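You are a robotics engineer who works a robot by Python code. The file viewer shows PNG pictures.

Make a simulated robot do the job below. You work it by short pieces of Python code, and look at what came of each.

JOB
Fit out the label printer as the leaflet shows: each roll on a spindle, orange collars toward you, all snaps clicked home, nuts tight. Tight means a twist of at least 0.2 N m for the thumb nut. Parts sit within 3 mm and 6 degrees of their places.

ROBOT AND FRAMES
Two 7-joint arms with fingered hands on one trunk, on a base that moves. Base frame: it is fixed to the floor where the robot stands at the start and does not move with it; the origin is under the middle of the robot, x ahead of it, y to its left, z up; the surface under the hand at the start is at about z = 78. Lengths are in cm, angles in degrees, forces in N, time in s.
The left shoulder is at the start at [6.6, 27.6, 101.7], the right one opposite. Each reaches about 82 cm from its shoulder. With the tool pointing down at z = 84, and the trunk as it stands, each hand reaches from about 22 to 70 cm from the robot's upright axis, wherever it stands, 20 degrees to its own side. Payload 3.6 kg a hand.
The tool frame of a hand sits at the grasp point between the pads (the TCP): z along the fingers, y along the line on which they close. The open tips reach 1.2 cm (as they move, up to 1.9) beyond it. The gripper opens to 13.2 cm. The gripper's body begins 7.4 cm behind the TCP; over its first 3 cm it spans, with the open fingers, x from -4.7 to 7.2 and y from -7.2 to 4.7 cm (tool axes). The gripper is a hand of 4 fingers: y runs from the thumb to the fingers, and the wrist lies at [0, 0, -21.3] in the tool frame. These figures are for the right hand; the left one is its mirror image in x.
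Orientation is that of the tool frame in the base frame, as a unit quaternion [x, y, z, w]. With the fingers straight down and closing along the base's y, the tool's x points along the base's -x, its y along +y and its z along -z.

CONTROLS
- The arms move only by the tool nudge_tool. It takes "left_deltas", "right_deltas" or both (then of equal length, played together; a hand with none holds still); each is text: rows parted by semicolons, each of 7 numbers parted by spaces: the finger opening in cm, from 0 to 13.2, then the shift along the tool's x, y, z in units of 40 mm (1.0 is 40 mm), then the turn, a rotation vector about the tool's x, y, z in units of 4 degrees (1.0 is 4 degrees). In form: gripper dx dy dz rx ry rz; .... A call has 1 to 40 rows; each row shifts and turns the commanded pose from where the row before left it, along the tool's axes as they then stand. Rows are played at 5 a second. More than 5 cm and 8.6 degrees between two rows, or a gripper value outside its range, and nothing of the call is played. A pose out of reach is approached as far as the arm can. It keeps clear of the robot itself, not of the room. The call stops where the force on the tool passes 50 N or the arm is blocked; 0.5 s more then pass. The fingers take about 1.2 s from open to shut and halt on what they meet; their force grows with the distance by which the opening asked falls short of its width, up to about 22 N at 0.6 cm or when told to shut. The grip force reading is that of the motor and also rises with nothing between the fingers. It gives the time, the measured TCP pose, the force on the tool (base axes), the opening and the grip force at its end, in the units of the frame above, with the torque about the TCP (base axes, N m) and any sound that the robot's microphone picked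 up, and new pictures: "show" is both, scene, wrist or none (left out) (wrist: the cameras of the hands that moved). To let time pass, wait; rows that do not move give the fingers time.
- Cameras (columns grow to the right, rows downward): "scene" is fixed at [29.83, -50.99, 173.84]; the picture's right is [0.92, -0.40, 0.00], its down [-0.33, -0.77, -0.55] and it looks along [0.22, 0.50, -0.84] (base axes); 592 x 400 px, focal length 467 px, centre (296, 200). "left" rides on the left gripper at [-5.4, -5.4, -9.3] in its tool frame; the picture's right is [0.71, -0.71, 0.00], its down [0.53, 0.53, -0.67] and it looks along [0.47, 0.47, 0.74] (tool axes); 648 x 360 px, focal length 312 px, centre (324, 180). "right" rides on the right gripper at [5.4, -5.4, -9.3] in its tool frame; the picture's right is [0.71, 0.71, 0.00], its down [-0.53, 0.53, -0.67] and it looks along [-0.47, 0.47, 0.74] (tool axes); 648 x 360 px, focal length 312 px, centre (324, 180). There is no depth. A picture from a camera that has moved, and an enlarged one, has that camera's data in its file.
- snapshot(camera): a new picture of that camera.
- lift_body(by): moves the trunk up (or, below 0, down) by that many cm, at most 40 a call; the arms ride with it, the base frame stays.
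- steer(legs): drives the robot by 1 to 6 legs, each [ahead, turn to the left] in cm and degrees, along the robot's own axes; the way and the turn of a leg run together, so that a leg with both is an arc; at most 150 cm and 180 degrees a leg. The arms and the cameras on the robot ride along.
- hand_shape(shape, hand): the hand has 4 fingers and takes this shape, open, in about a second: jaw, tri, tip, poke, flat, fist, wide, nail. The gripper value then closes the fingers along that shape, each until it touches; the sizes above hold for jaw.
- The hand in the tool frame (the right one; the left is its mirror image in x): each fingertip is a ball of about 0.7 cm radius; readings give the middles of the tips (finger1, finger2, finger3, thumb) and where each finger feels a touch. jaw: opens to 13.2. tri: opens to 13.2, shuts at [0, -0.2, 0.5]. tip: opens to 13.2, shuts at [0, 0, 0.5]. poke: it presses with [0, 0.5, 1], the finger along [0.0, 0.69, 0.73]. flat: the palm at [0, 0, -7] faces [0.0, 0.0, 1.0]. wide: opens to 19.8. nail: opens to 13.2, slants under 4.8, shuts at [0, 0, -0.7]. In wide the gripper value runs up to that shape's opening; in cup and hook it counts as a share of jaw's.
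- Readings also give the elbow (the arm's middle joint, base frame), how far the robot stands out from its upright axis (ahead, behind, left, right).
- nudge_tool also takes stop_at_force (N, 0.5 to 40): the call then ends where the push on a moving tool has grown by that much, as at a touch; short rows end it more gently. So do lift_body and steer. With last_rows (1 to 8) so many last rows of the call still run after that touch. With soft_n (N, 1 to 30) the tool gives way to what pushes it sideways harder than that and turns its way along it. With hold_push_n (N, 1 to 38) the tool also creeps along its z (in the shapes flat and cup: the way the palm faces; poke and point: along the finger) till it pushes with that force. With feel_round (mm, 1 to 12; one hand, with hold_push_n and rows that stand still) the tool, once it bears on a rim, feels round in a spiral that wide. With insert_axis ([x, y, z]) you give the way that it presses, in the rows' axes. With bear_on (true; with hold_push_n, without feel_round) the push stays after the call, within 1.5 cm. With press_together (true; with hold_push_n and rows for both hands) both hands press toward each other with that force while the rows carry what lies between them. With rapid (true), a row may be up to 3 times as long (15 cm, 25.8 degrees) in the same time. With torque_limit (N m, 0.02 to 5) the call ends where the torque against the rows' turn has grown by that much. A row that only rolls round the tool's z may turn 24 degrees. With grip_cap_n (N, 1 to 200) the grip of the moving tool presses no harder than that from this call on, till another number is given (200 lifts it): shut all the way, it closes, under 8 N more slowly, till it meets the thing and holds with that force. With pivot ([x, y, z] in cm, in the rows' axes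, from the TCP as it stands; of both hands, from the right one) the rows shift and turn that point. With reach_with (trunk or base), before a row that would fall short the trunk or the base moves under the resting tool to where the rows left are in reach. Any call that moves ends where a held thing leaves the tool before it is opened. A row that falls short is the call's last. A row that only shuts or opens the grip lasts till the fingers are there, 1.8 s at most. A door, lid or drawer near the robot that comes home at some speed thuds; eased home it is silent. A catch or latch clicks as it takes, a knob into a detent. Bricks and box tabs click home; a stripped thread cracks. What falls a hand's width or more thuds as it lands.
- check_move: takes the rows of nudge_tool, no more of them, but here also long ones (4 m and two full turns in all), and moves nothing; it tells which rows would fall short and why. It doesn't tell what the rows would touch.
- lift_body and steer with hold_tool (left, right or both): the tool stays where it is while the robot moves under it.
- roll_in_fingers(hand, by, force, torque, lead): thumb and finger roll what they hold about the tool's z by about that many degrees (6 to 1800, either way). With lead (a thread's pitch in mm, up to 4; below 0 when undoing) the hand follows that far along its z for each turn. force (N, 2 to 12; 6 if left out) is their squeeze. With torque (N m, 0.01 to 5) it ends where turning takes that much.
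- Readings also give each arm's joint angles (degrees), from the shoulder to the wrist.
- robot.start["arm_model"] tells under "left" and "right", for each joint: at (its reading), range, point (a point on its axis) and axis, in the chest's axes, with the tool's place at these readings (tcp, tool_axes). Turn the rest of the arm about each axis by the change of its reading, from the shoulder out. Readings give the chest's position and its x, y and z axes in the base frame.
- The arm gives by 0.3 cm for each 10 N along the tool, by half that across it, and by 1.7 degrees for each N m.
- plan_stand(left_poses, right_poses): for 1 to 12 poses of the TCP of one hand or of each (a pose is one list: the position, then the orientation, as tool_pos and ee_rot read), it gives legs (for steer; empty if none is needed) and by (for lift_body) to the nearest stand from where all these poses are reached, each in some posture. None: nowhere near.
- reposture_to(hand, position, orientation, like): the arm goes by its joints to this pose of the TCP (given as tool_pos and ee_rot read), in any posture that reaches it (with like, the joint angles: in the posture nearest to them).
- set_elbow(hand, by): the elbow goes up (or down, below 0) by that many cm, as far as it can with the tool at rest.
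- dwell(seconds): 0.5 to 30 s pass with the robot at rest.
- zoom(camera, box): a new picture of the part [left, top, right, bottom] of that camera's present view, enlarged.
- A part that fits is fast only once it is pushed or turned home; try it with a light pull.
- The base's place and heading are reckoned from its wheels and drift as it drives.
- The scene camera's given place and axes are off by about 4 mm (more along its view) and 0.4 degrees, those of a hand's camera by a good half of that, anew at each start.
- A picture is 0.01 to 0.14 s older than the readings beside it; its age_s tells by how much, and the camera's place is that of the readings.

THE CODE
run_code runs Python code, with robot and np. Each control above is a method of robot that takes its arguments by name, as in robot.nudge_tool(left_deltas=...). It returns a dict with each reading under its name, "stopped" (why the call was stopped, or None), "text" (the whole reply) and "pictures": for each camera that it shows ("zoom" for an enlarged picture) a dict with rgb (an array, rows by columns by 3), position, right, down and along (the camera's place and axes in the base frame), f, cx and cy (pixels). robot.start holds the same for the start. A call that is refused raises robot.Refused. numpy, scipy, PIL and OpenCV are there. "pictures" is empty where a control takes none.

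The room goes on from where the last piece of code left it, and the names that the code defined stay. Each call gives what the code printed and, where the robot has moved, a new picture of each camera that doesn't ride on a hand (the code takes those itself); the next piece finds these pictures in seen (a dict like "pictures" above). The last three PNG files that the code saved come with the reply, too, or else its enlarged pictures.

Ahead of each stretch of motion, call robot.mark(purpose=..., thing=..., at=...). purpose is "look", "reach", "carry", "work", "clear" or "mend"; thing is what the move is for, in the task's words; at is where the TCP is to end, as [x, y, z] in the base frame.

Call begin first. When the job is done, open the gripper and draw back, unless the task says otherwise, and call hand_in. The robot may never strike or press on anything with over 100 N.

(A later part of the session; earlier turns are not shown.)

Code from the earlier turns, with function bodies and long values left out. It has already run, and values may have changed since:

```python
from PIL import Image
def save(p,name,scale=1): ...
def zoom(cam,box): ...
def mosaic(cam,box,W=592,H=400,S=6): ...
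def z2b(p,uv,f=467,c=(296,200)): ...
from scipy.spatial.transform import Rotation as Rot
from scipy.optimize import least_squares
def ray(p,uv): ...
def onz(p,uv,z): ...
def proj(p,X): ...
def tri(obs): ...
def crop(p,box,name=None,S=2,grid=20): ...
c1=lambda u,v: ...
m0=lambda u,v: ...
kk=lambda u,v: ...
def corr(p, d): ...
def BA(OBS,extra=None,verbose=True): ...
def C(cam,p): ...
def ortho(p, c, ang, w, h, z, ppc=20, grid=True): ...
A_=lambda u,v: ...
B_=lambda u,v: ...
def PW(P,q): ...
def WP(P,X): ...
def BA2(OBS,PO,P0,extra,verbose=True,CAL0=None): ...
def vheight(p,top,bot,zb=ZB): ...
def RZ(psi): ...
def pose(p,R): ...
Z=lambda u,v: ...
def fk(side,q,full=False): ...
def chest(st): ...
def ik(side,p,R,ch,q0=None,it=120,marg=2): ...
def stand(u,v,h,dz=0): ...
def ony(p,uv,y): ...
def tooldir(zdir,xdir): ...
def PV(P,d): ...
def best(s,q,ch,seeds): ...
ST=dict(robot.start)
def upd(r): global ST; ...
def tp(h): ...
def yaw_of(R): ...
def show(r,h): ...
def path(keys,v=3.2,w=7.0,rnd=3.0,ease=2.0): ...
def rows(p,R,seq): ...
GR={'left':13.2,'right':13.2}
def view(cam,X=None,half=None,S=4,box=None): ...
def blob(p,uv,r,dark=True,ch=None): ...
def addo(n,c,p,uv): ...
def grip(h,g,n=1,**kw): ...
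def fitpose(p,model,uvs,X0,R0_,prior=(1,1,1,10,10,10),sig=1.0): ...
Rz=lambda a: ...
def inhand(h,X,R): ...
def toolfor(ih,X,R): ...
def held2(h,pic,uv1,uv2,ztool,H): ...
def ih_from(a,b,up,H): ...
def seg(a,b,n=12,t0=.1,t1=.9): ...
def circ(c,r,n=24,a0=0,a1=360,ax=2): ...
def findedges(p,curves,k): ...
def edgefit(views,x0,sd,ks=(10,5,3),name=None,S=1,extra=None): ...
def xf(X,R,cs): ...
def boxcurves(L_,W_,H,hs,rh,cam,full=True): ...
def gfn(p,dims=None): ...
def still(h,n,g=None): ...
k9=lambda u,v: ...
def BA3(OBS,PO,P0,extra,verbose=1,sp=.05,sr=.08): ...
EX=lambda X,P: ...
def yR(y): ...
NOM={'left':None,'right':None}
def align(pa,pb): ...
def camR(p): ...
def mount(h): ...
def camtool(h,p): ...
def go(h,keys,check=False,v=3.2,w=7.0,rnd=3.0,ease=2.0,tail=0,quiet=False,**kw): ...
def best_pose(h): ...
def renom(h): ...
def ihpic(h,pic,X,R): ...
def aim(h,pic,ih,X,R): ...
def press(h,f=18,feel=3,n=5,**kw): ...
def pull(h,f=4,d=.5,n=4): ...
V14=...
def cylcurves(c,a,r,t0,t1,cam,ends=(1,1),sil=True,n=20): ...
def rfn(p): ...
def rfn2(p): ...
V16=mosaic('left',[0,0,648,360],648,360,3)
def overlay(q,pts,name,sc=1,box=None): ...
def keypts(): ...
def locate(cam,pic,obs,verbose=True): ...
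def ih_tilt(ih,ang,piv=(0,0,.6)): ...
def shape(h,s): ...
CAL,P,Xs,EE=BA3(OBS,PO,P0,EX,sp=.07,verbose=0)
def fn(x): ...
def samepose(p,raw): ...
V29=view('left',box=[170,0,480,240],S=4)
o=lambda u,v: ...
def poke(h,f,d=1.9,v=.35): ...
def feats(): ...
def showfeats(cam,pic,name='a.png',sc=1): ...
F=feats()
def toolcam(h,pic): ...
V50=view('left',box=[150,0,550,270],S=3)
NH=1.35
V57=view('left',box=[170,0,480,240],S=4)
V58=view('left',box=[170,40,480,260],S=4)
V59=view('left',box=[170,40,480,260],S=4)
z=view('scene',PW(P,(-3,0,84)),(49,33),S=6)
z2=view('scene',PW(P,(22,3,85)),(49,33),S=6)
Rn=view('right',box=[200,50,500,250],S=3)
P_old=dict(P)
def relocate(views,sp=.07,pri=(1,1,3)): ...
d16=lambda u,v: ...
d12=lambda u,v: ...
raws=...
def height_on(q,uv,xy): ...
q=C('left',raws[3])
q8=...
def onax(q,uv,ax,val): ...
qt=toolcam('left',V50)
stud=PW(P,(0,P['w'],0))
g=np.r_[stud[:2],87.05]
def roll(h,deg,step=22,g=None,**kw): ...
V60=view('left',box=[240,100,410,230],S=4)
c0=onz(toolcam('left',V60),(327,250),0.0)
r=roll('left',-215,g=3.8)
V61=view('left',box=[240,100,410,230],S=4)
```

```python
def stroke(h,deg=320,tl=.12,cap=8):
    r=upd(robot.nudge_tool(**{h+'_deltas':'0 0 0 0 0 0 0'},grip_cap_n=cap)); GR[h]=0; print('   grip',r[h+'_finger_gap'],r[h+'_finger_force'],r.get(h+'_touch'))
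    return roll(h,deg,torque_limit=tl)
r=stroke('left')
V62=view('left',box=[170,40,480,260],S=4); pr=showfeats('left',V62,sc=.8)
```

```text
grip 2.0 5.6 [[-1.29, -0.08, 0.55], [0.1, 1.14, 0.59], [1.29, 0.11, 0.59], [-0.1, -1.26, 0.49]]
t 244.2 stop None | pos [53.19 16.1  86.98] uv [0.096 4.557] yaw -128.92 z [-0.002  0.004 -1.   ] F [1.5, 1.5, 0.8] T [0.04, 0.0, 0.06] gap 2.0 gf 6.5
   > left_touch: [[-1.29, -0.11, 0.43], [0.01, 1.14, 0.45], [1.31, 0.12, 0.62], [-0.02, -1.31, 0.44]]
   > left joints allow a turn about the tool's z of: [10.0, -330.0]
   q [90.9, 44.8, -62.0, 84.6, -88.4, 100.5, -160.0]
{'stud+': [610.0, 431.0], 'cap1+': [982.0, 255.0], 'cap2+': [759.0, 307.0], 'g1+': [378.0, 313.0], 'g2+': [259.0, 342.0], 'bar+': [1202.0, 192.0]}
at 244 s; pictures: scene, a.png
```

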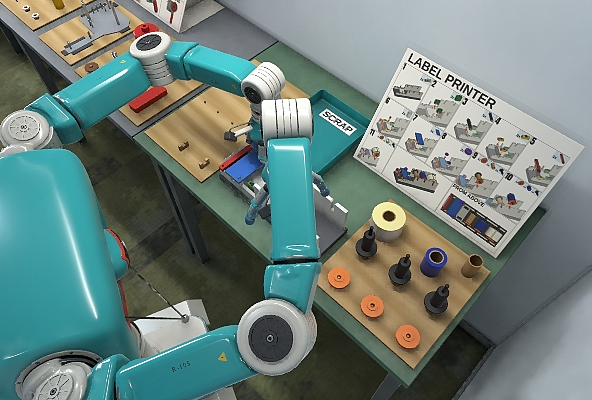

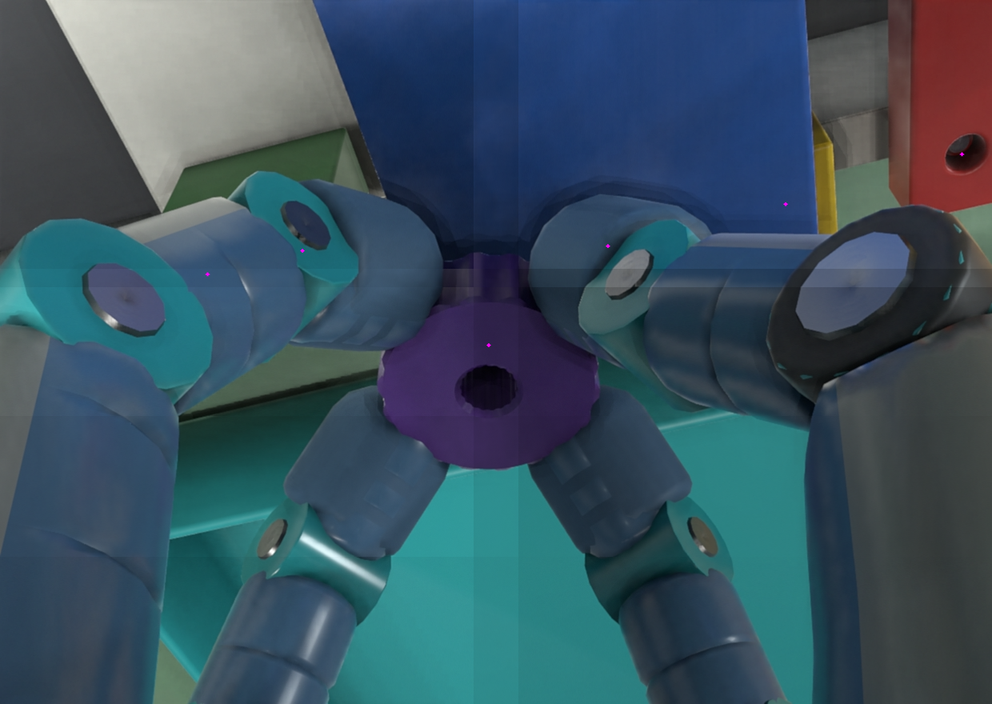

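```python
def reopen(h,dz=.1,back=320,g=3.8):
    r=upd(robot.nudge_tool(**{h+'_deltas':'%.2f 0 0 0 0 0 0'%g},grip_cap_n=200)); GR[h]=g
    n=int(np.ceil(back/22))+1; w=np.ones(n); w[0]=w[-1]=.5; w*=-back/w.sum()
    txt='; '.join('%.2f 0 0 0 0 0 %.4f'%(g,a/4) for a in w)+'; %.2f 0 0 %.4f 0 0 0'%(g,dz/4)
    r=upd(robot.nudge_tool(**{h+'_deltas':txt})); p,R=NOM[h]; NOM[h]=(p+R.apply([0,0,dz]),R*Rot.from_euler('z',-back,degrees=True))
    if r['stopped']: show(r,h)
    return r
hist=[V61]
for i in range(3):
    reopen('left'); v=view('left',box=[240,100,410,230],S=4); hist.append(v)
    print('nut px',np.round(blob(v,(334,242),52),1),'tcp z',round(best_pose('left')[0][2],2))
    r=stroke('left')
    if r['stopped']: break
Image.fromarray(np.hstack([v['rgb'][:,:500] for v in hist])).save('a.png')
```

```text
nut px [332.4 244.7] tcp z 86.97
   grip 2.04 7.4 [[-1.26, -0.09, 0.56], [-0.01, 1.22, 0.49], [1.39, 0.05, 0.48], [0.01, -1.28, 0.54]]
t 254.5 stop None | pos [53.03 15.94 86.83] uv [0.189 4.351] yaw -128.92 z [-0.004 -0.002 -1.   ] F [-0.5, -1.5, -2.7] T [-0.01, 0.02, -0.01] gap 1.99 gf 8.0
   > left_touch: [[-1.25, -0.07, 0.54], [0.02, 1.22, 0.51], [1.43, -0.04, 0.44], [-0.01, -1.31, 0.54]]
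   > left joints allow a turn about the tool's z of: [10.0, -330.0]
   q [90.6, 44.9, -61.8, 84.7, -88.3, 100.3, -160.0]
nut px [326.5 246. ] tcp z 86.81
   grip 1.89 8.0 [[-1.31, 0.14, 0.58], [0.01, 1.31, 0.61], [1.21, -0.06, 0.66], [0.01, -1.15, 0.46]]
t 264.7 stop None | pos [53.02 16.15 86.68] uv [-0.011  4.416] yaw -128.82 z [-0.001  0.002 -1.   ] F [0.8, 1.7, 0.5] T [0.02, -0.03, 0.01] gap 2.0 gf 7.5
   > left_touch: [[-1.26, 0.1, 0.52], [0.04, 1.24, 0.5], [1.29, -0.05, 0.5], [0.05, -1.21, 0.5]]
   > left joints allow a turn about the tool's z of: [10.0, -330.0]
   q [90.5, 44.9, -62.0, 84.9, -88.6, 100.1, -159.9]
nut px [334.9 247.5] tcp z 86.71
   grip 2.07 5.7 [[-1.23, 0.04, 0.44], [-0.13, 1.17, 0.57], [1.32, -0.15, 0.66], [0.17, -1.23, 0.51]]
t 273.1 stop stopped in row 10 (left hand): the torque grew by the amount asked; the commanded pose is now the measured one | pos [53.11 16.09 86.47] uv [0.077 4.479] yaw 10.10 z [ 0.002 -0.004 -1.   ] F [-0.9, 1.6, 0.7] T [0.0, -0.01, -0.04] gap 2.14 gf 8.1
   > left_touch: [[-1.33, 0.0, 0.54], [0.13, 1.31, 0.46], [1.24, -0.02, 0.47], [-0.1, -1.29, 0.54]]
   > left joints allow a turn about the tool's z of: [150.0, -190.0]
   > stopped in row 10 (left hand): the torque grew by the amount asked; the commanded pose is now the measured one
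   q [91.0, 45.3, -63.0, 85.1, -88.0, 99.1, -20.8]
at 273 s; pictures: scene, a.png
```

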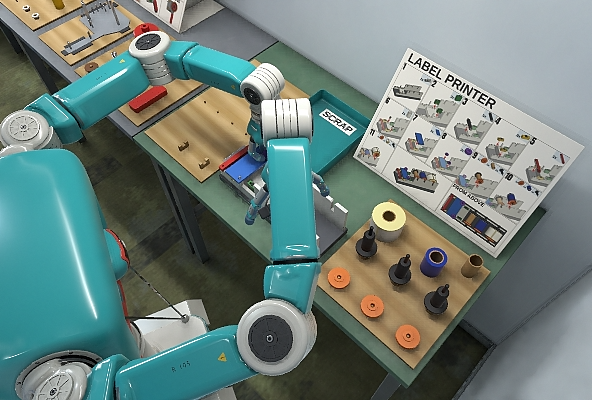

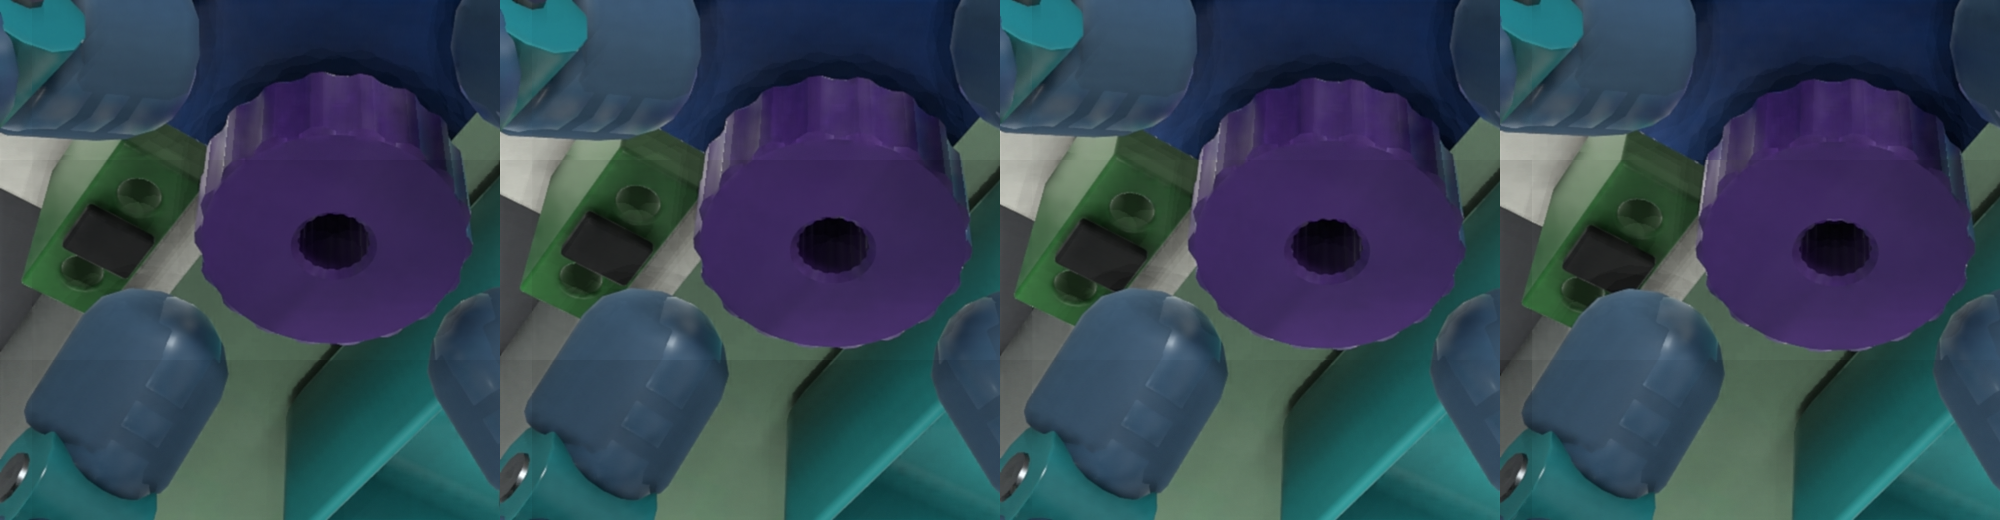

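```python
def tighten(h,tl=.27,deg=60,step=2.5):
    r=upd(robot.nudge_tool(**{h+'_deltas':still(h,3,0)},grip_cap_n=22)); print('grip',r[h+'_finger_force'],r[h+'_ft_torque']); y0=yaw_of(best_pose(h)[1]); t0=r[h+'_ft_torque'][2]
    n=int(deg/step); r=upd(robot.nudge_tool(**{h+'_deltas':'; '.join(['0 0 0 0 0 0 %.4f'%(step/4)]*n)},torque_limit=round(tl-max(t0,0),3))); show(r,h); renom(h); print('turned',y0-yaw_of(NOM[h][1])); return r
za=view('scene',PW(P,(22,3,85)),(49,33),S=6)
r=tighten('left')
zb=view('scene',box=[0,0,98,66],S=6) if 0 else view('scene',PW(P,(22,3,85)),(49,33),S=6)
Image.fromarray(np.hstack([za['rgb'][100:350,200:450],zb['rgb'][100:350,200:450]])).resize((1000,500)).save('a.png')
```

```text
grip 21.6 [0.0, -0.01, -0.06]
t 277.5 stop stopped in row 7 (left hand): the torque grew by the amount asked; the commanded pose is now the measured one | pos [53.11 16.09 86.43] uv [0.077 4.479] yaw -5.04 z [-0.004 -0.004 -1.   ] F [1.8, 2.5, 0.3] T [0.01, -0.02, 0.16] gap 2.17 gf 21.9
   > left_touch: [[-1.3, -0.16, 0.39], [0.06, 1.29, 0.49], [1.14, 0.16, 0.5], [-0.13, -1.17, 0.4]]
   > left joints allow a turn about the tool's z of: [130.0, -210.0]
   > stopped in row 7 (left hand): the torque grew by the amount asked; the commanded pose is now the measured one
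turned 15.137234760444368
at 278 s; pictures: scene, a.png
```

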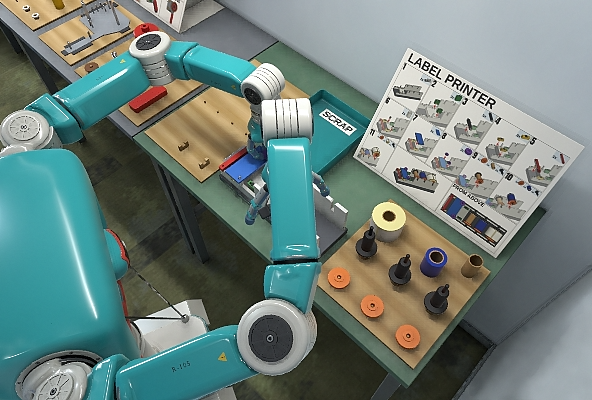

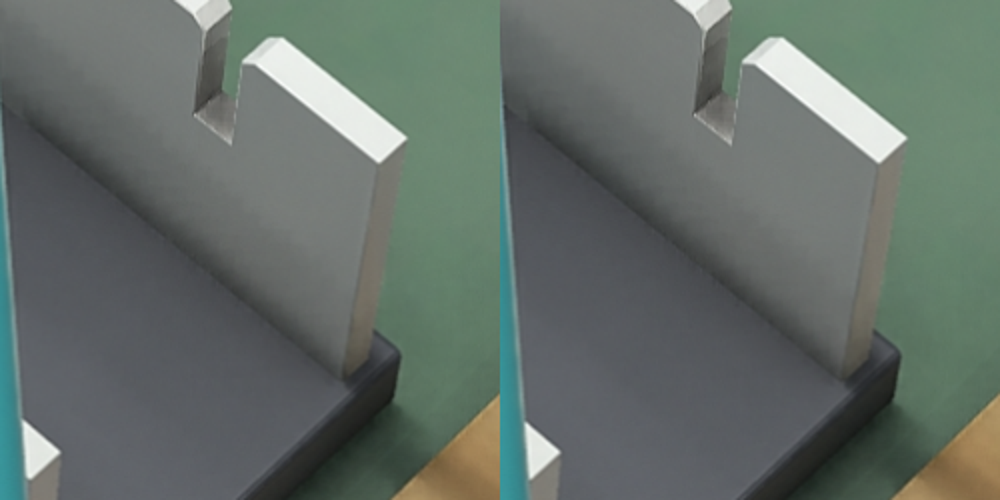

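```python
y0=yaw_of(NOM['left'][1])
r=upd(robot.nudge_tool(left_deltas='; '.join(['0 0 0 0 0 0 0.4']*15),torque_limit=0.16)); show(r,'left'); renom('left'); print('turned',y0-yaw_of(NOM['left'][1]))
zb=view('scene',PW(P,(22,3,85)),(49,33),S=6)
Image.fromarray(np.hstack([za['rgb'][100:350,200:450],zb['rgb'][100:350,200:450]])).resize((1000,500)).save('a.png')
```

```text
t 281.0 stop stopped in row 8 (left hand): the torque grew by the amount asked; the commanded pose is now the measured one | pos [53.11 16.1  86.43] uv [0.068 4.483] yaw -15.17 z [ 0.     0.002 -1.   ] F [1.6, 1.5, -1.0] T [0.0, -0.03, 0.24] gap 2.17 gf 21.8
   > left_touch: [[-1.35, -0.07, 0.43], [-0.04, 1.25, 0.53], [1.29, 0.08, 0.54], [-0.01, -1.22, 0.43]]
   > left joints allow a turn about the tool's z of: [120.0, -220.0]
   > stopped in row 8 (left hand): the torque grew by the amount asked; the commanded pose is now the measured one
turned 10.105006136244176
at 281 s; pictures: scene, a.png
```

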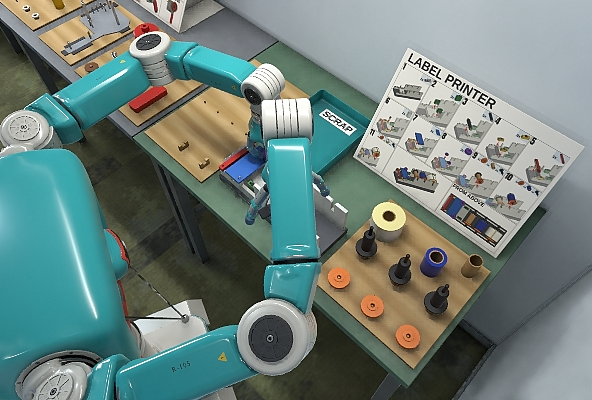

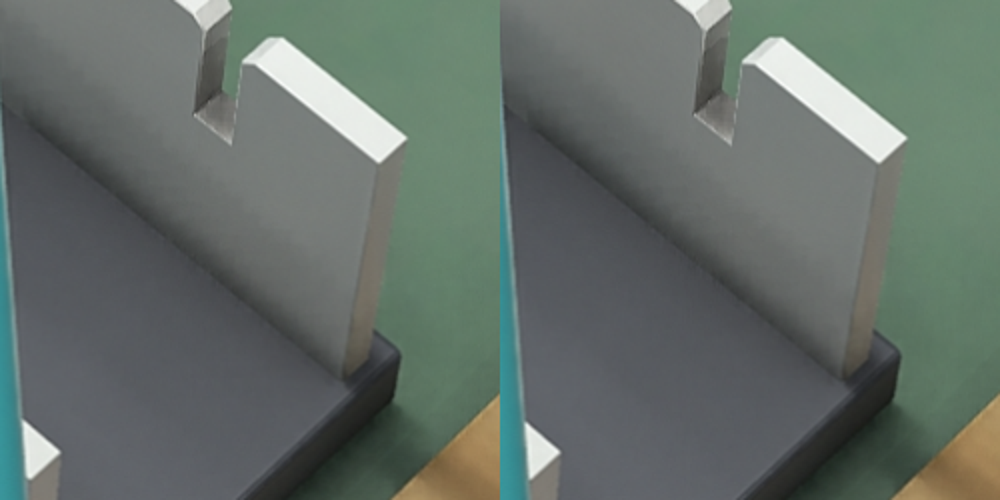

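```python
p,R=NOM['left']; n2=Xs['nut2']
robot.mark(purpose='clear',thing='first thumb nut',at=(p+[0,0,3.5]).tolist())
r=grip('left',3.8,grip_cap_n=200); V63=view('left',box=[170,40,480,260],S=4); pr=showfeats('left',V63,'b.png',.8)
ks=[(p+[0,0,3.8],R,3.8),([56,33,89],RZ(35),3.8),([n2[0]-.5,n2[1]-1.5,85.5],RZ(85),3.9),([n2[0],n2[1],83.6],RZ(85),3.9)]
go('left',ks+[([n2[0],n2[1],80.4],RZ(85),3.9)],check=True)
robot.mark(purpose='reach',thing='second thumb nut',at=n2.tolist())
r=go('left',ks)
V64=view('left',box=[200,20,450,240],S=4); q=C('left',V64); overlay(q,[n2],'a.png',.8); print(proj(q,n2))
```

```text
t 282.2 stop None | pos [53.08 16.16 86.48] uv [0.001 4.476] yaw -15.51 z [ 0.  0. -1.] F [0.6, 0.1, 0.3] T [-0.01, 0.01, 0.03] gap 3.93 gf 0.0
   > left_mean force: [0.46, 0.64, -0.12]
   > right_mean force: [-0.16, -0.14, -0.06]
   > left joints allow a turn about the tool's z of: [120.0, -220.0]
   tips [[-2.6, -0.08, 0.44], [-0.01, 2.62, 0.5], [2.64, -0.04, 0.49], [0.02, -2.5, 0.55]]
{'stud+': [597.0, 463.0], 'cap1+': [555.0, 632.0], 'cap2+': [578.0, 490.0], 'g1+': [747.0, 194.0], 'g2+': [780.0, 47.0], 'bar+': [538.0, 735.0], 'cap1-': [1212.0, 698.0], 'bar-': [1137.0, 790.0]}
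20 rows: every row is in reach
t 286.5 stop None | pos [61.22 51.1  83.59] uv [-29.775  24.487] yaw 84.57 z [ 0.001  0.001 -1.   ] F [0.3, 0.0, 0.4] T [0.02, 0.02, -0.02] gap 4.06 gf 0.0
   > left joints allow a turn about the tool's z of: [160.0, -180.0]
   err [ 0.049 -0.069  0.067] [ 0.111 -0.111 -0.38 ] rows 19 q [87.2, 56.1, -69.0, 30.2, -89.9, 93.6, -12.9]
[482.091 394.91 ]
at 286 s; pictures: scene, b.png, a.png
```

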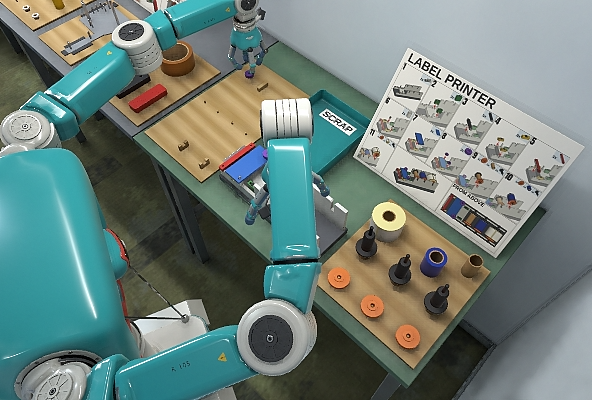

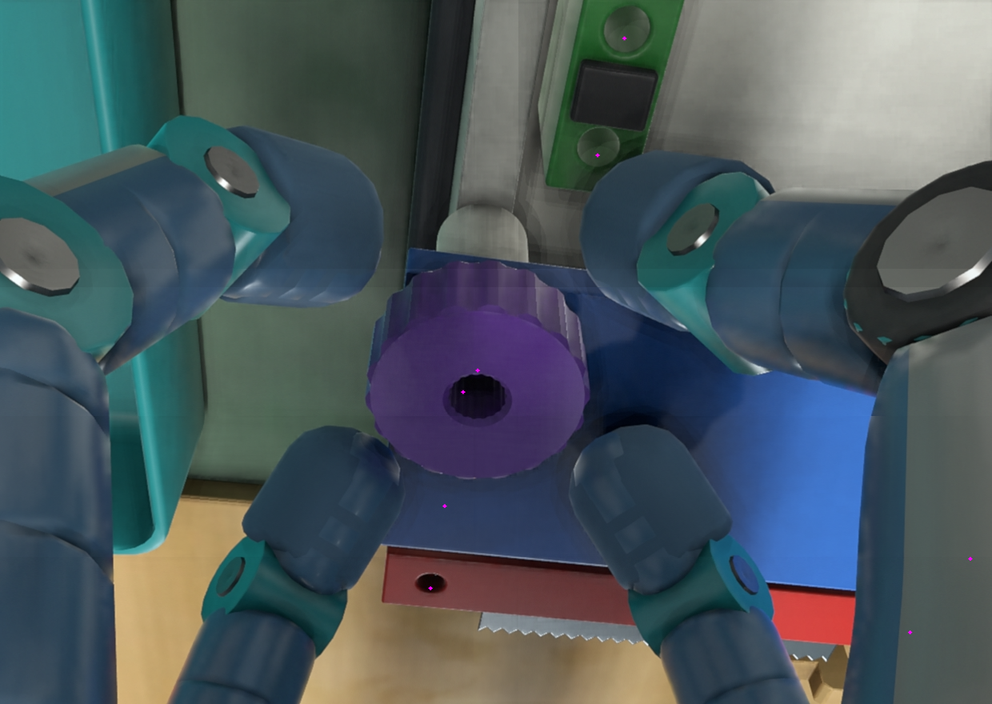

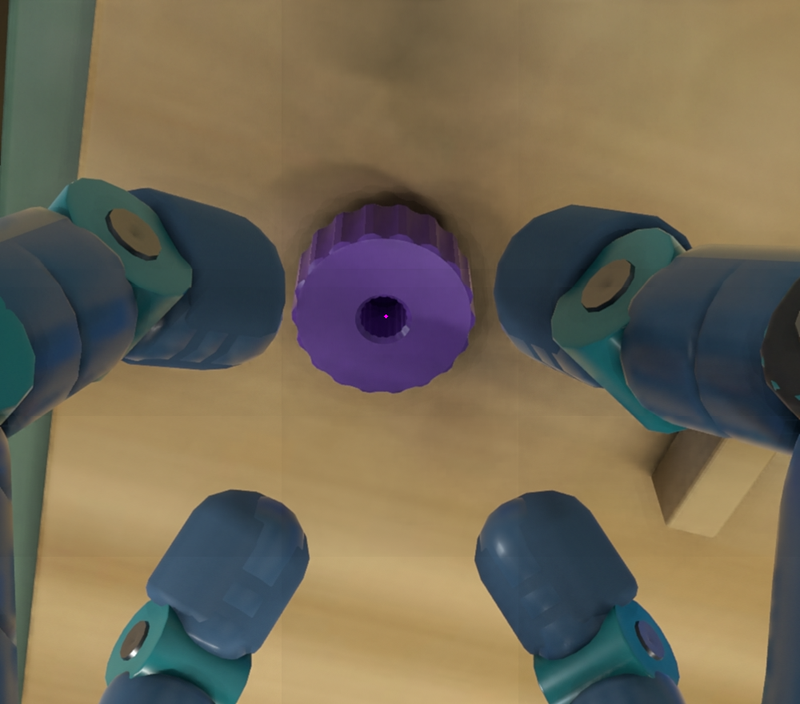

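```python
d8=lambda u,v:(u/.8,v/.8)
q3,raw3=locate('left',V63,[(F['g1+'],d8(599,147)),(F['g2+'],d8(627,29)),(F['bar+'],d8(430,583))]); print('far nut top',height_on(q3,d8(477,399),PW(P,(0,P['w'],0))))
q,raw=locate('left',V64,[(n2,d8(383.5,319))]); tcur=camtool('left',raw)[0]; off=NOM['left'][0]-tcur; print(off)
g=np.r_[onz(q,d8(383.5,319),n2[2])[:2],80.42]+.8*off
r=go('left',[(g,RZ(85),3.8)],v=1.3)
r=grip('left',0,2,grip_cap_n=9)
V65=view('left',box=[240,100,410,230],S=4); save(V65,'b.png'); tg=(NOM['left'][0]+best_pose('left')[0])/2; zn_=tg[2]-n2[2]; print(zn_)
seat=PW(P,(0,-P['w'],P['zstud'])); Rt=RZ(170); pt=seat+[0,0,NH+zn_]; p,R=NOM['left']
robot.mark(purpose='carry',thing='second thumb nut',at=pt.tolist())
r=go('left',[(p+[0,0,3.5],R),([54,38,89],RZ(110)),([pt[0]+.7,pt[1]+3,92],Rt),([pt[0],pt[1],91.5],Rt)])
V66=view('left',box=[170,0,480,240],S=4); pr=showfeats('left',V66)
```

```text
picture shift [-0.021  0.083  0.023] [-0.037  0.028 -0.046] res [ 0.1 -0.  -0.6  0.1  0.6  0.1]
far nut top (np.float64(86.7184123114585), array([0.013, 0.007]))
picture shift [ 0.042 -0.001 -0.02 ] [0.018 0.013 0.003] res [ 0.1 -0.1]
[-0.097 -0.026 -0.081]
t 288.0 stop None | pos [61.3  51.05 80.26] uv [-29.7    24.544] yaw 85.06 z [-0.005 -0.007 -1.   ] F [0.0, -0.2, 0.2] T [0.01, -0.02, -0.01] gap 3.77 gf 0.0
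   > left joints allow a turn about the tool's z of: [160.0, -180.0]
   err [ 0.198 -0.121 -0.146] [-0.366  0.22   0.093] rows 5 q [83.9, 55.2, -68.8, 30.3, -89.3, 90.6, -12.3]
t 289.3 stop None | pos [61.3  51.07 80.28] uv [-29.719  24.551] yaw 85.06 z [-0.006 -0.005 -1.   ] F [0.2, -0.5, -0.2] T [-0.02, 0.01, -0.02] gap 2.04 gf 8.4
   > left_mean force: [0.01, 0.13, 0.08]
   > left_touch: [[-1.32, -0.01, 0.56], [-0.03, 1.28, 0.54], [1.31, 0.0, 0.45], [0.05, -1.37, 0.52]]
   > right_mean force: [0.01, -0.23, 0.1]
   > left joints allow a turn about the tool's z of: [160.0, -180.0]
   tips [[-1.67, 0.0, 0.58], [0.06, 1.74, 0.55], [1.63, 0.06, 0.45], [-0.08, -1.69, 0.5]]
-0.06187227035573528
t 293.2 stop None | pos [44.64 12.9  91.41] uv [ 0.053 -4.572] yaw 169.79 z [ 0.     0.002 -1.   ] F [0.1, -0.5, -1.0] T [-0.02, 0.03, -0.03] gap 2.03 gf 8.8
   > left_touch: [[-1.26, -0.03, 0.54], [-0.01, 1.31, 0.51], [1.19, 0.04, 0.56], [0.06, -1.27, 0.52]]
   > left joints allow a turn about the tool's z of: [330.0, -20.0]
   err [ 0.04  -0.107 -0.043] [ 0.157  0.027 -0.263] rows 18 q [101.1, 50.2, -68.0, 102.4, -75.6, 96.6, 155.0]
{'stud-': [608.0, 374.0], 'g1+': [1064.0, 571.0], 'g2+': [1024.0, 639.0], 'cap2-': [639.0, 194.0], 'g1-': [646.0, 484.0], 'g2-': [624.0, 559.0]}
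at 293 s; pictures: scene, b.png, a.png
```

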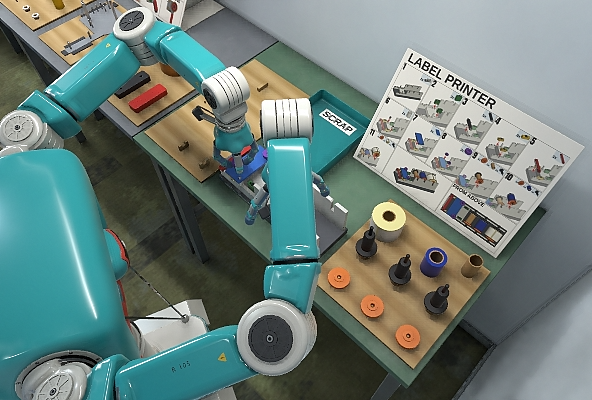

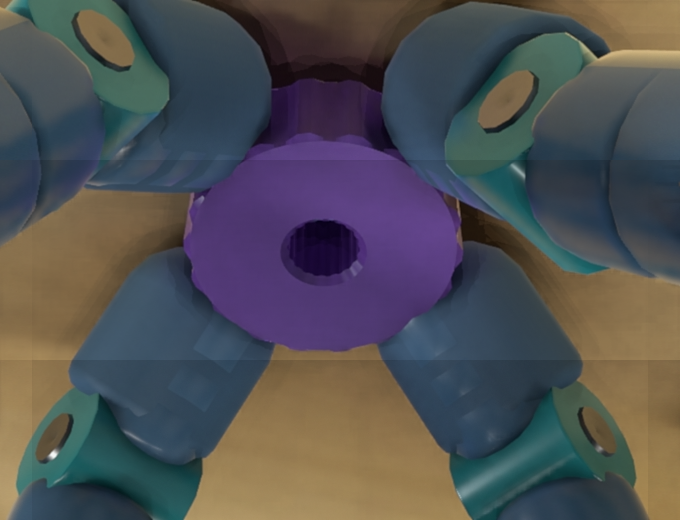

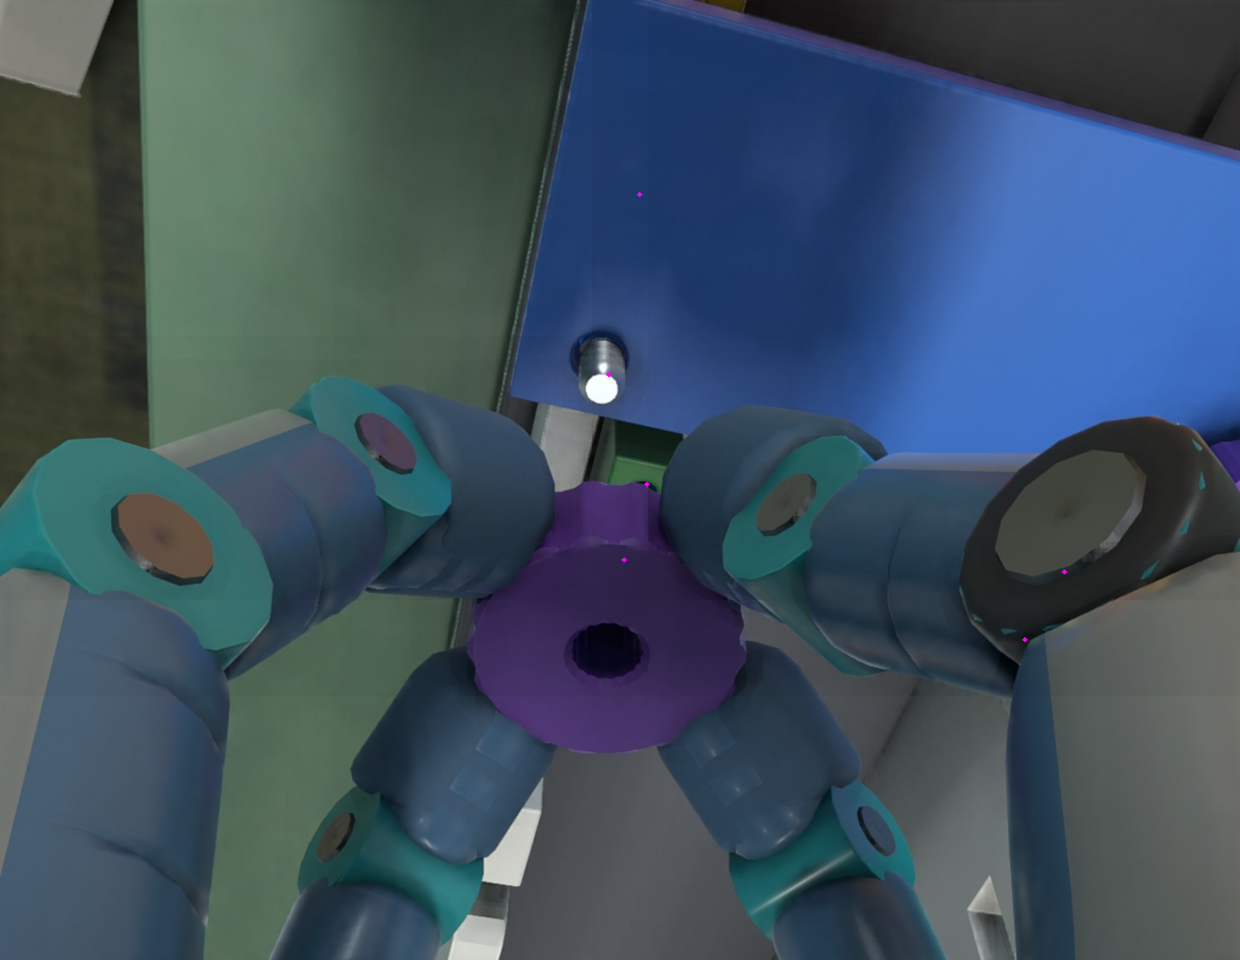

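```python
q,raw=locate('left',V66,[(F['stud-'],(601.5,389)),('(s1-sw,w-t,zs)',(991,877))][:1])
X=onz(toolcam('left',V66),(607,654.5),zn_); IH=(X+[0,0,1.42],RZ(170).inv()); print(X)
seat=onz(q,(601.5,389),P['zstud'])
pt,Rt=aim('left',raw,IH,seat,Rz(0)); print(pt,NOM['left'][0]-camtool('left',raw)[0])
r=go('left',[(pt+[0,0,.6],Rt)],v=1.3,quiet=True)
r=go('left',[(pt+[0,0,-.8],Rt)],v=.25,ease=1,stop_at_force=2.5); print(NOM['left'][0]-pt,r['left_fingertips'])
V67=view('left',box=[170,40,480,260],S=4); pr=showfeats('left',V67,sc=.8)
z=view('scene',PW(P,(-1,-3,85)),(49,33),S=6); save(z,'b.png',1.5)
```

```text
picture shift [-0.013  0.155 -0.097] [0.042 0.031 0.008] res [ 0.2 -0.2]
[-0.05  -0.048 -0.062]
[44.625 12.856 87.461] [-0.059 -0.041  0.087]
t 296.5 stop stopped in row 7 (left hand): the force on the tool changed by as much as was asked; the commanded pose now lies on the row's line, as far along as the tool got | pos [44.53 12.83 86.94] uv [ 0.08  -4.699] yaw 170.24 z [ 0.  0. -1.] F [0.6, 2.1, 0.3] T [0.02, 0.02, -0.01] gap 2.02 gf 8.7
   > left_touch: [[-1.22, -0.06, 0.61], [-0.03, 1.31, 0.49], [1.3, -0.01, 0.53], [-0.03, -1.3, 0.53]]
   > left joints allow a turn about the tool's z of: [330.0, -10.0]
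   > stopped in row 7 (left hand): the force on the tool changed by as much as was asked; the commanded pose now lies on the row's line, as far along as the tool got
   err [-0.069 -0.007  0.341] [0.028 0.058 0.215] rows 7 q [97.0, 49.7, -70.3, 105.0, -79.8, 92.7, 156.5]
[-0.069 -0.007 -0.459] [[-1.69, 0.04, 0.59], [0.06, 1.74, 0.55], [1.7, -0.02, 0.47], [-0.08, -1.69, 0.5]]
{'stud-': [617.0, 428.0], 'g1+': [1156.0, 617.0], 'g2+': [1104.0, 686.0], 'cap2-': [658.0, 200.0], 'g1-': [660.0, 522.0], 'g2-': [632.0, 601.0]}
at 296 s; pictures: scene, a.png, b.png
```

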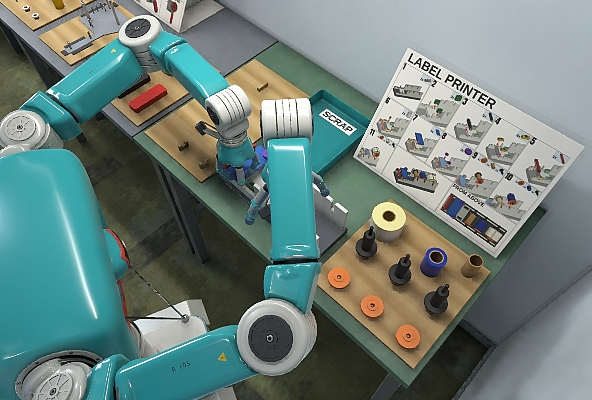

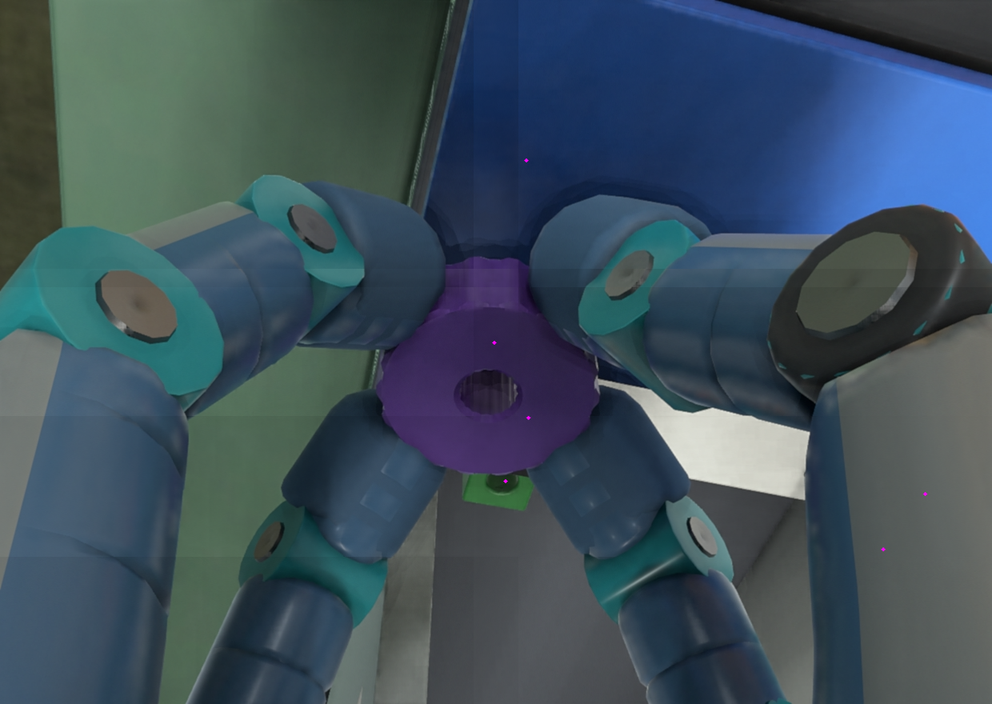

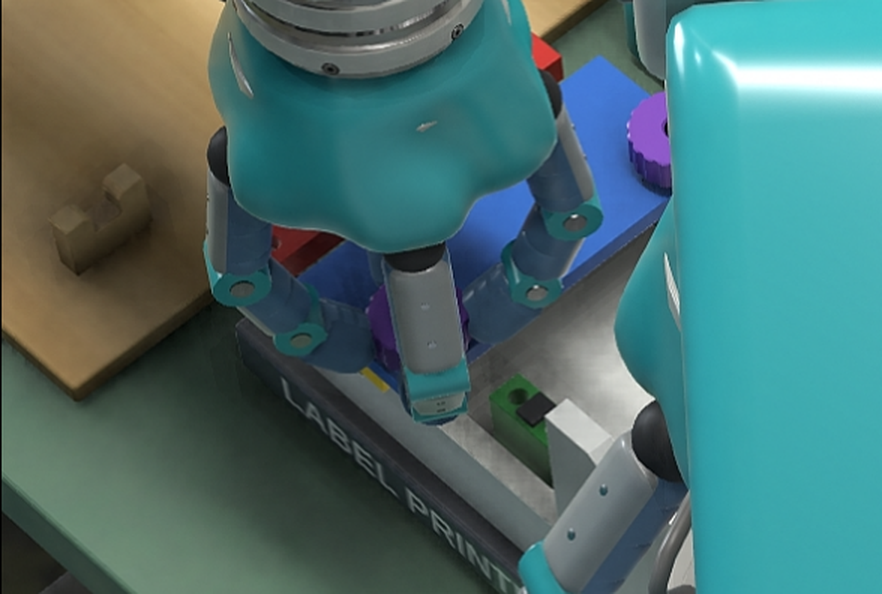

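```python
robot.mark(purpose='work',thing='second thumb nut',at=(pt-[0,0,.85]).tolist())
r=upd(robot.nudge_tool(left_deltas='0 0 0 0.02 0 0 1')); p,R=NOM['left']; NOM['left']=(p-[0,0,.08],R*Rot.from_euler('z',4,degrees=True))
r=roll('left',314,torque_limit=.12)
if not r['stopped']:
    reopen('left',dz=.0); v=view('left',box=[170,40,480,260],S=4); hist=[v]; pr=showfeats('left',v,sc=.8)
```

```text
t 300.8 stop None | pos [44.62 12.88 86.97] uv [ 0.065 -4.597] yaw -148.42 z [ 0.002  0.001 -1.   ] F [-1.2, 2.7, -2.0] T [-0.02, -0.01, 0.07] gap 2.06 gf 9.1
   > left_touch: [[-1.2, -0.03, 0.5], [0.05, 1.32, 0.49], [1.3, -0.01, 0.61], [0.0, -1.35, 0.56]]
   > left joints allow a turn about the tool's z of: [10.0, -330.0]
   q [88.9, 46.0, -58.9, 104.9, -85.7, 101.6, -160.7]
{'stud-': [612.0, 416.0], 'g1+': [1136.0, 620.0], 'g2+': [1082.0, 688.0], 'cap2-': [657.0, 189.0], 'g1-': [648.0, 513.0], 'g2-': [617.0, 593.0]}
at 306 s; pictures: scene, a.png
```

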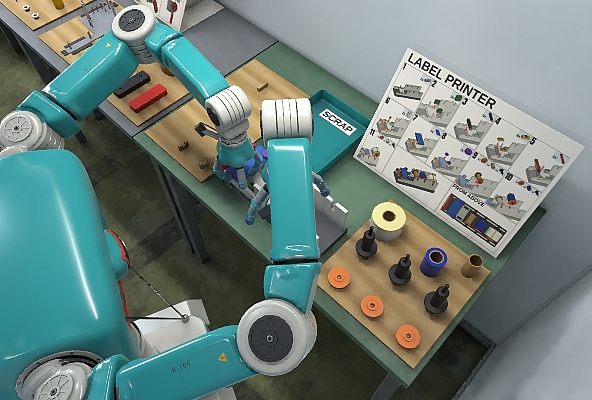

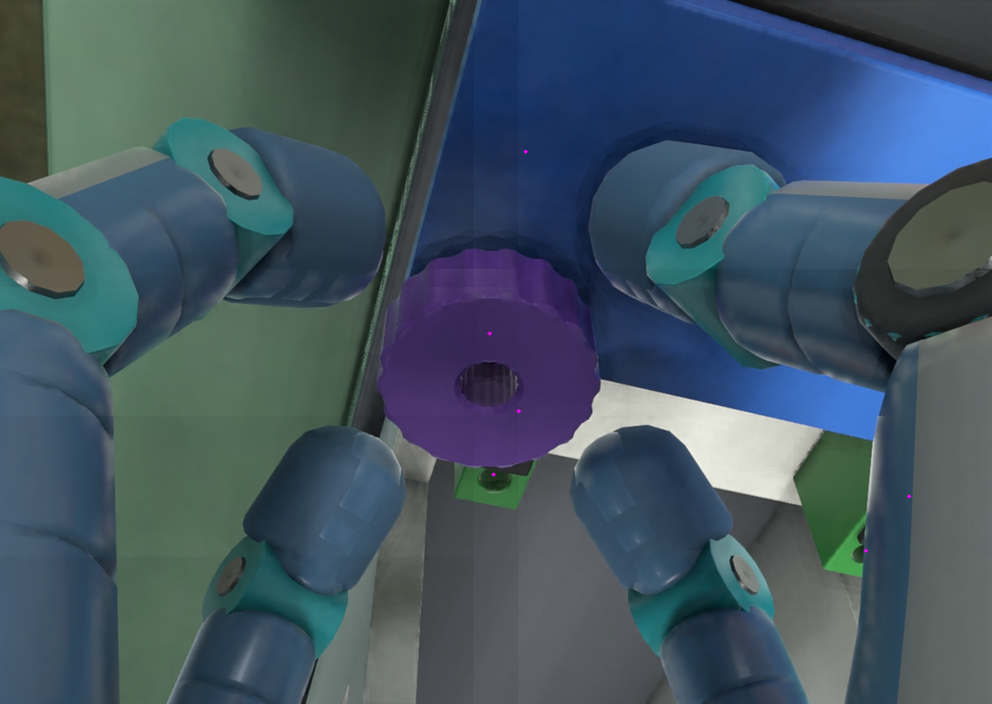

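```python
for i in range(5):
    r=stroke('left',318)
    if r['stopped']: break
    reopen('left',dz=.09,back=318); v=view('left',box=[170,40,480,260],S=4); hist.append(v); print('tcp z',round(best_pose('left')[0][2],2))
Image.fromarray(np.hstack([v['rgb'][250:700,420:820] for v in hist])).save('a.png')
```

```text
grip 2.24 5.5 [[-1.18, 0.01, 0.46], [0.05, 1.3, 0.56], [1.27, 0.01, 0.52], [-0.07, -1.27, 0.49]]
t 310.8 stop None | pos [44.56 12.82 87.04] uv [ 0.1   -4.675] yaw -146.03 z [ 0.002 -0.006 -1.   ] F [-0.1, 0.7, 0.4] T [0.03, 0.04, 0.03] gap 2.24 gf 5.7
   > left_touch: [[-1.28, -0.08, 0.52], [0.09, 1.16, 0.49], [1.25, 0.07, 0.5], [-0.07, -1.23, 0.59]]
   > left joints allow a turn about the tool's z of: [10.0, -330.0]
   q [90.5, 47.1, -62.0, 104.9, -84.4, 98.7, -158.9]
tcp z 86.91
   grip 2.09 8.3 [[-1.34, -0.12, 0.61], [0.09, 1.24, 0.5], [1.35, -0.03, 0.54], [-0.07, -1.27, 0.57]]
t 320.8 stop None | pos [44.71 12.93 86.89] uv [ 0.05  -4.496] yaw -146.03 z [ 0.  0. -1.] F [1.1, 1.4, -0.6] T [0.02, -0.02, 0.01] gap 2.05 gf 8.0
   > left_touch: [[-1.34, -0.08, 0.44], [0.01, 1.18, 0.51], [1.31, 0.06, 0.59], [0.04, -1.33, 0.49]]
   > left joints allow a turn about the tool's z of: [10.0, -330.0]
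   q [90.2, 46.9, -61.8, 104.9, -84.8, 99.0, -158.8]
tcp z 86.97
   grip 2.06 7.4 [[-1.29, -0.01, 0.57], [-0.02, 1.21, 0.46], [1.33, -0.14, 0.44], [0.01, -1.25, 0.5]]
t 330.7 stop None | pos [44.67 12.75 86.78] uv [ 0.204 -4.597] yaw -146.03 z [ 0.  0. -1.] F [-1.1, -0.5, -0.6] T [-0.03, 0.0, 0.0] gap 2.07 gf 5.8
   > left_touch: [[-1.25, 0.08, 0.5], [0.05, 1.19, 0.49], [1.3, -0.08, 0.47], [-0.02, -1.3, 0.48]]
   > left joints allow a turn about the tool's z of: [10.0, -330.0]
   q [90.5, 47.1, -61.8, 105.0, -84.5, 99.0, -158.7]
tcp z 86.85
   grip 2.04 8.6 [[-1.3, 0.12, 0.49], [-0.07, 1.3, 0.54], [1.21, -0.08, 0.51], [0.12, -1.28, 0.53]]
t 340.4 stop stopped in row 14 (left hand): the torque grew by the amount asked; the commanded pose is now the measured one | pos [44.58 12.88 86.74] uv [ 0.051 -4.635] yaw -91.46 z [-0.    -0.006 -1.   ] F [-0.2, -0.1, 0.2] T [0.02, 0.0, -0.01] gap 1.99 gf 7.9
   > left_touch: [[-1.21, -0.14, 0.5], [0.14, 1.37, 0.46], [1.32, 0.11, 0.53], [-0.1, -1.36, 0.62]]
   > left joints allow a turn about the tool's z of: [60.0, -280.0]
   > stopped in row 14 (left hand): the torque grew by the amount asked; the commanded pose is now the measured one
   q [91.2, 47.7, -63.1, 105.1, -83.9, 97.7, -104.4]
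at 340 s; pictures: scene, a.png
```

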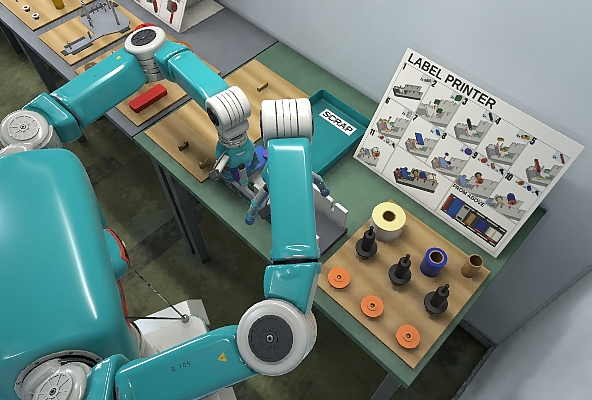

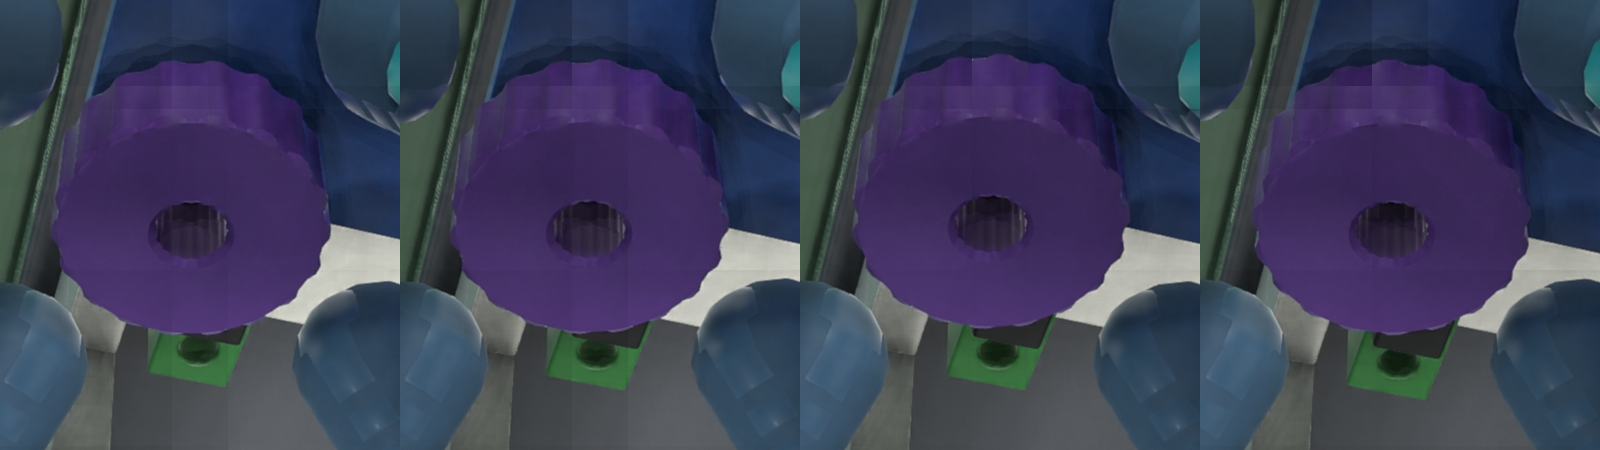

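```python
r=upd(robot.nudge_tool(left_deltas=still('left',3,0),grip_cap_n=22)); t0=r['left_ft_torque'][2]; print(r['left_finger_force'],r['left_ft_torque']); y0=yaw_of(best_pose('left')[1])
r=upd(robot.nudge_tool(left_deltas='; '.join(['0 0 0 0 0 0 0.5']*28),torque_limit=round(.33-t0,3))); show(r,'left'); renom('left'); print('turned',y0-yaw_of(NOM['left'][1]))
zb=view('scene',PW(P,(22,3,85)),(49,33),S=6); print(zb['cx'],za['cx'],zb['cy'],za['cy'])
Image.fromarray(np.hstack([za['rgb'][100:350,200:450],zb['rgb'][100:350,200:450]])).resize((1000,500)).save('a.png')
```

```text
21.7 [0.03, -0.03, -0.02]
t 345.9 stop stopped in row 13 (left hand): the torque grew by the amount asked; the commanded pose is now the measured one | pos [44.57 12.9  86.69] uv [ 0.028 -4.637] yaw -113.83 z [-0.002 -0.008 -1.   ] F [0.6, 2.7, 0.0] T [0.0, -0.02, 0.24] gap 2.13 gf 22.1
   > left_touch: [[-1.35, -0.15, 0.4], [0.02, 1.25, 0.45], [1.33, 0.1, 0.56], [0.02, -1.23, 0.51]]
   > left joints allow a turn about the tool's z of: [40.0, -300.0]
   > stopped in row 13 (left hand): the torque grew by the amount asked; the commanded pose is now the measured one
turned 22.23194036503628
90.0 90.0 102.0 102.0
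at 346 s; pictures: scene, a.png
```

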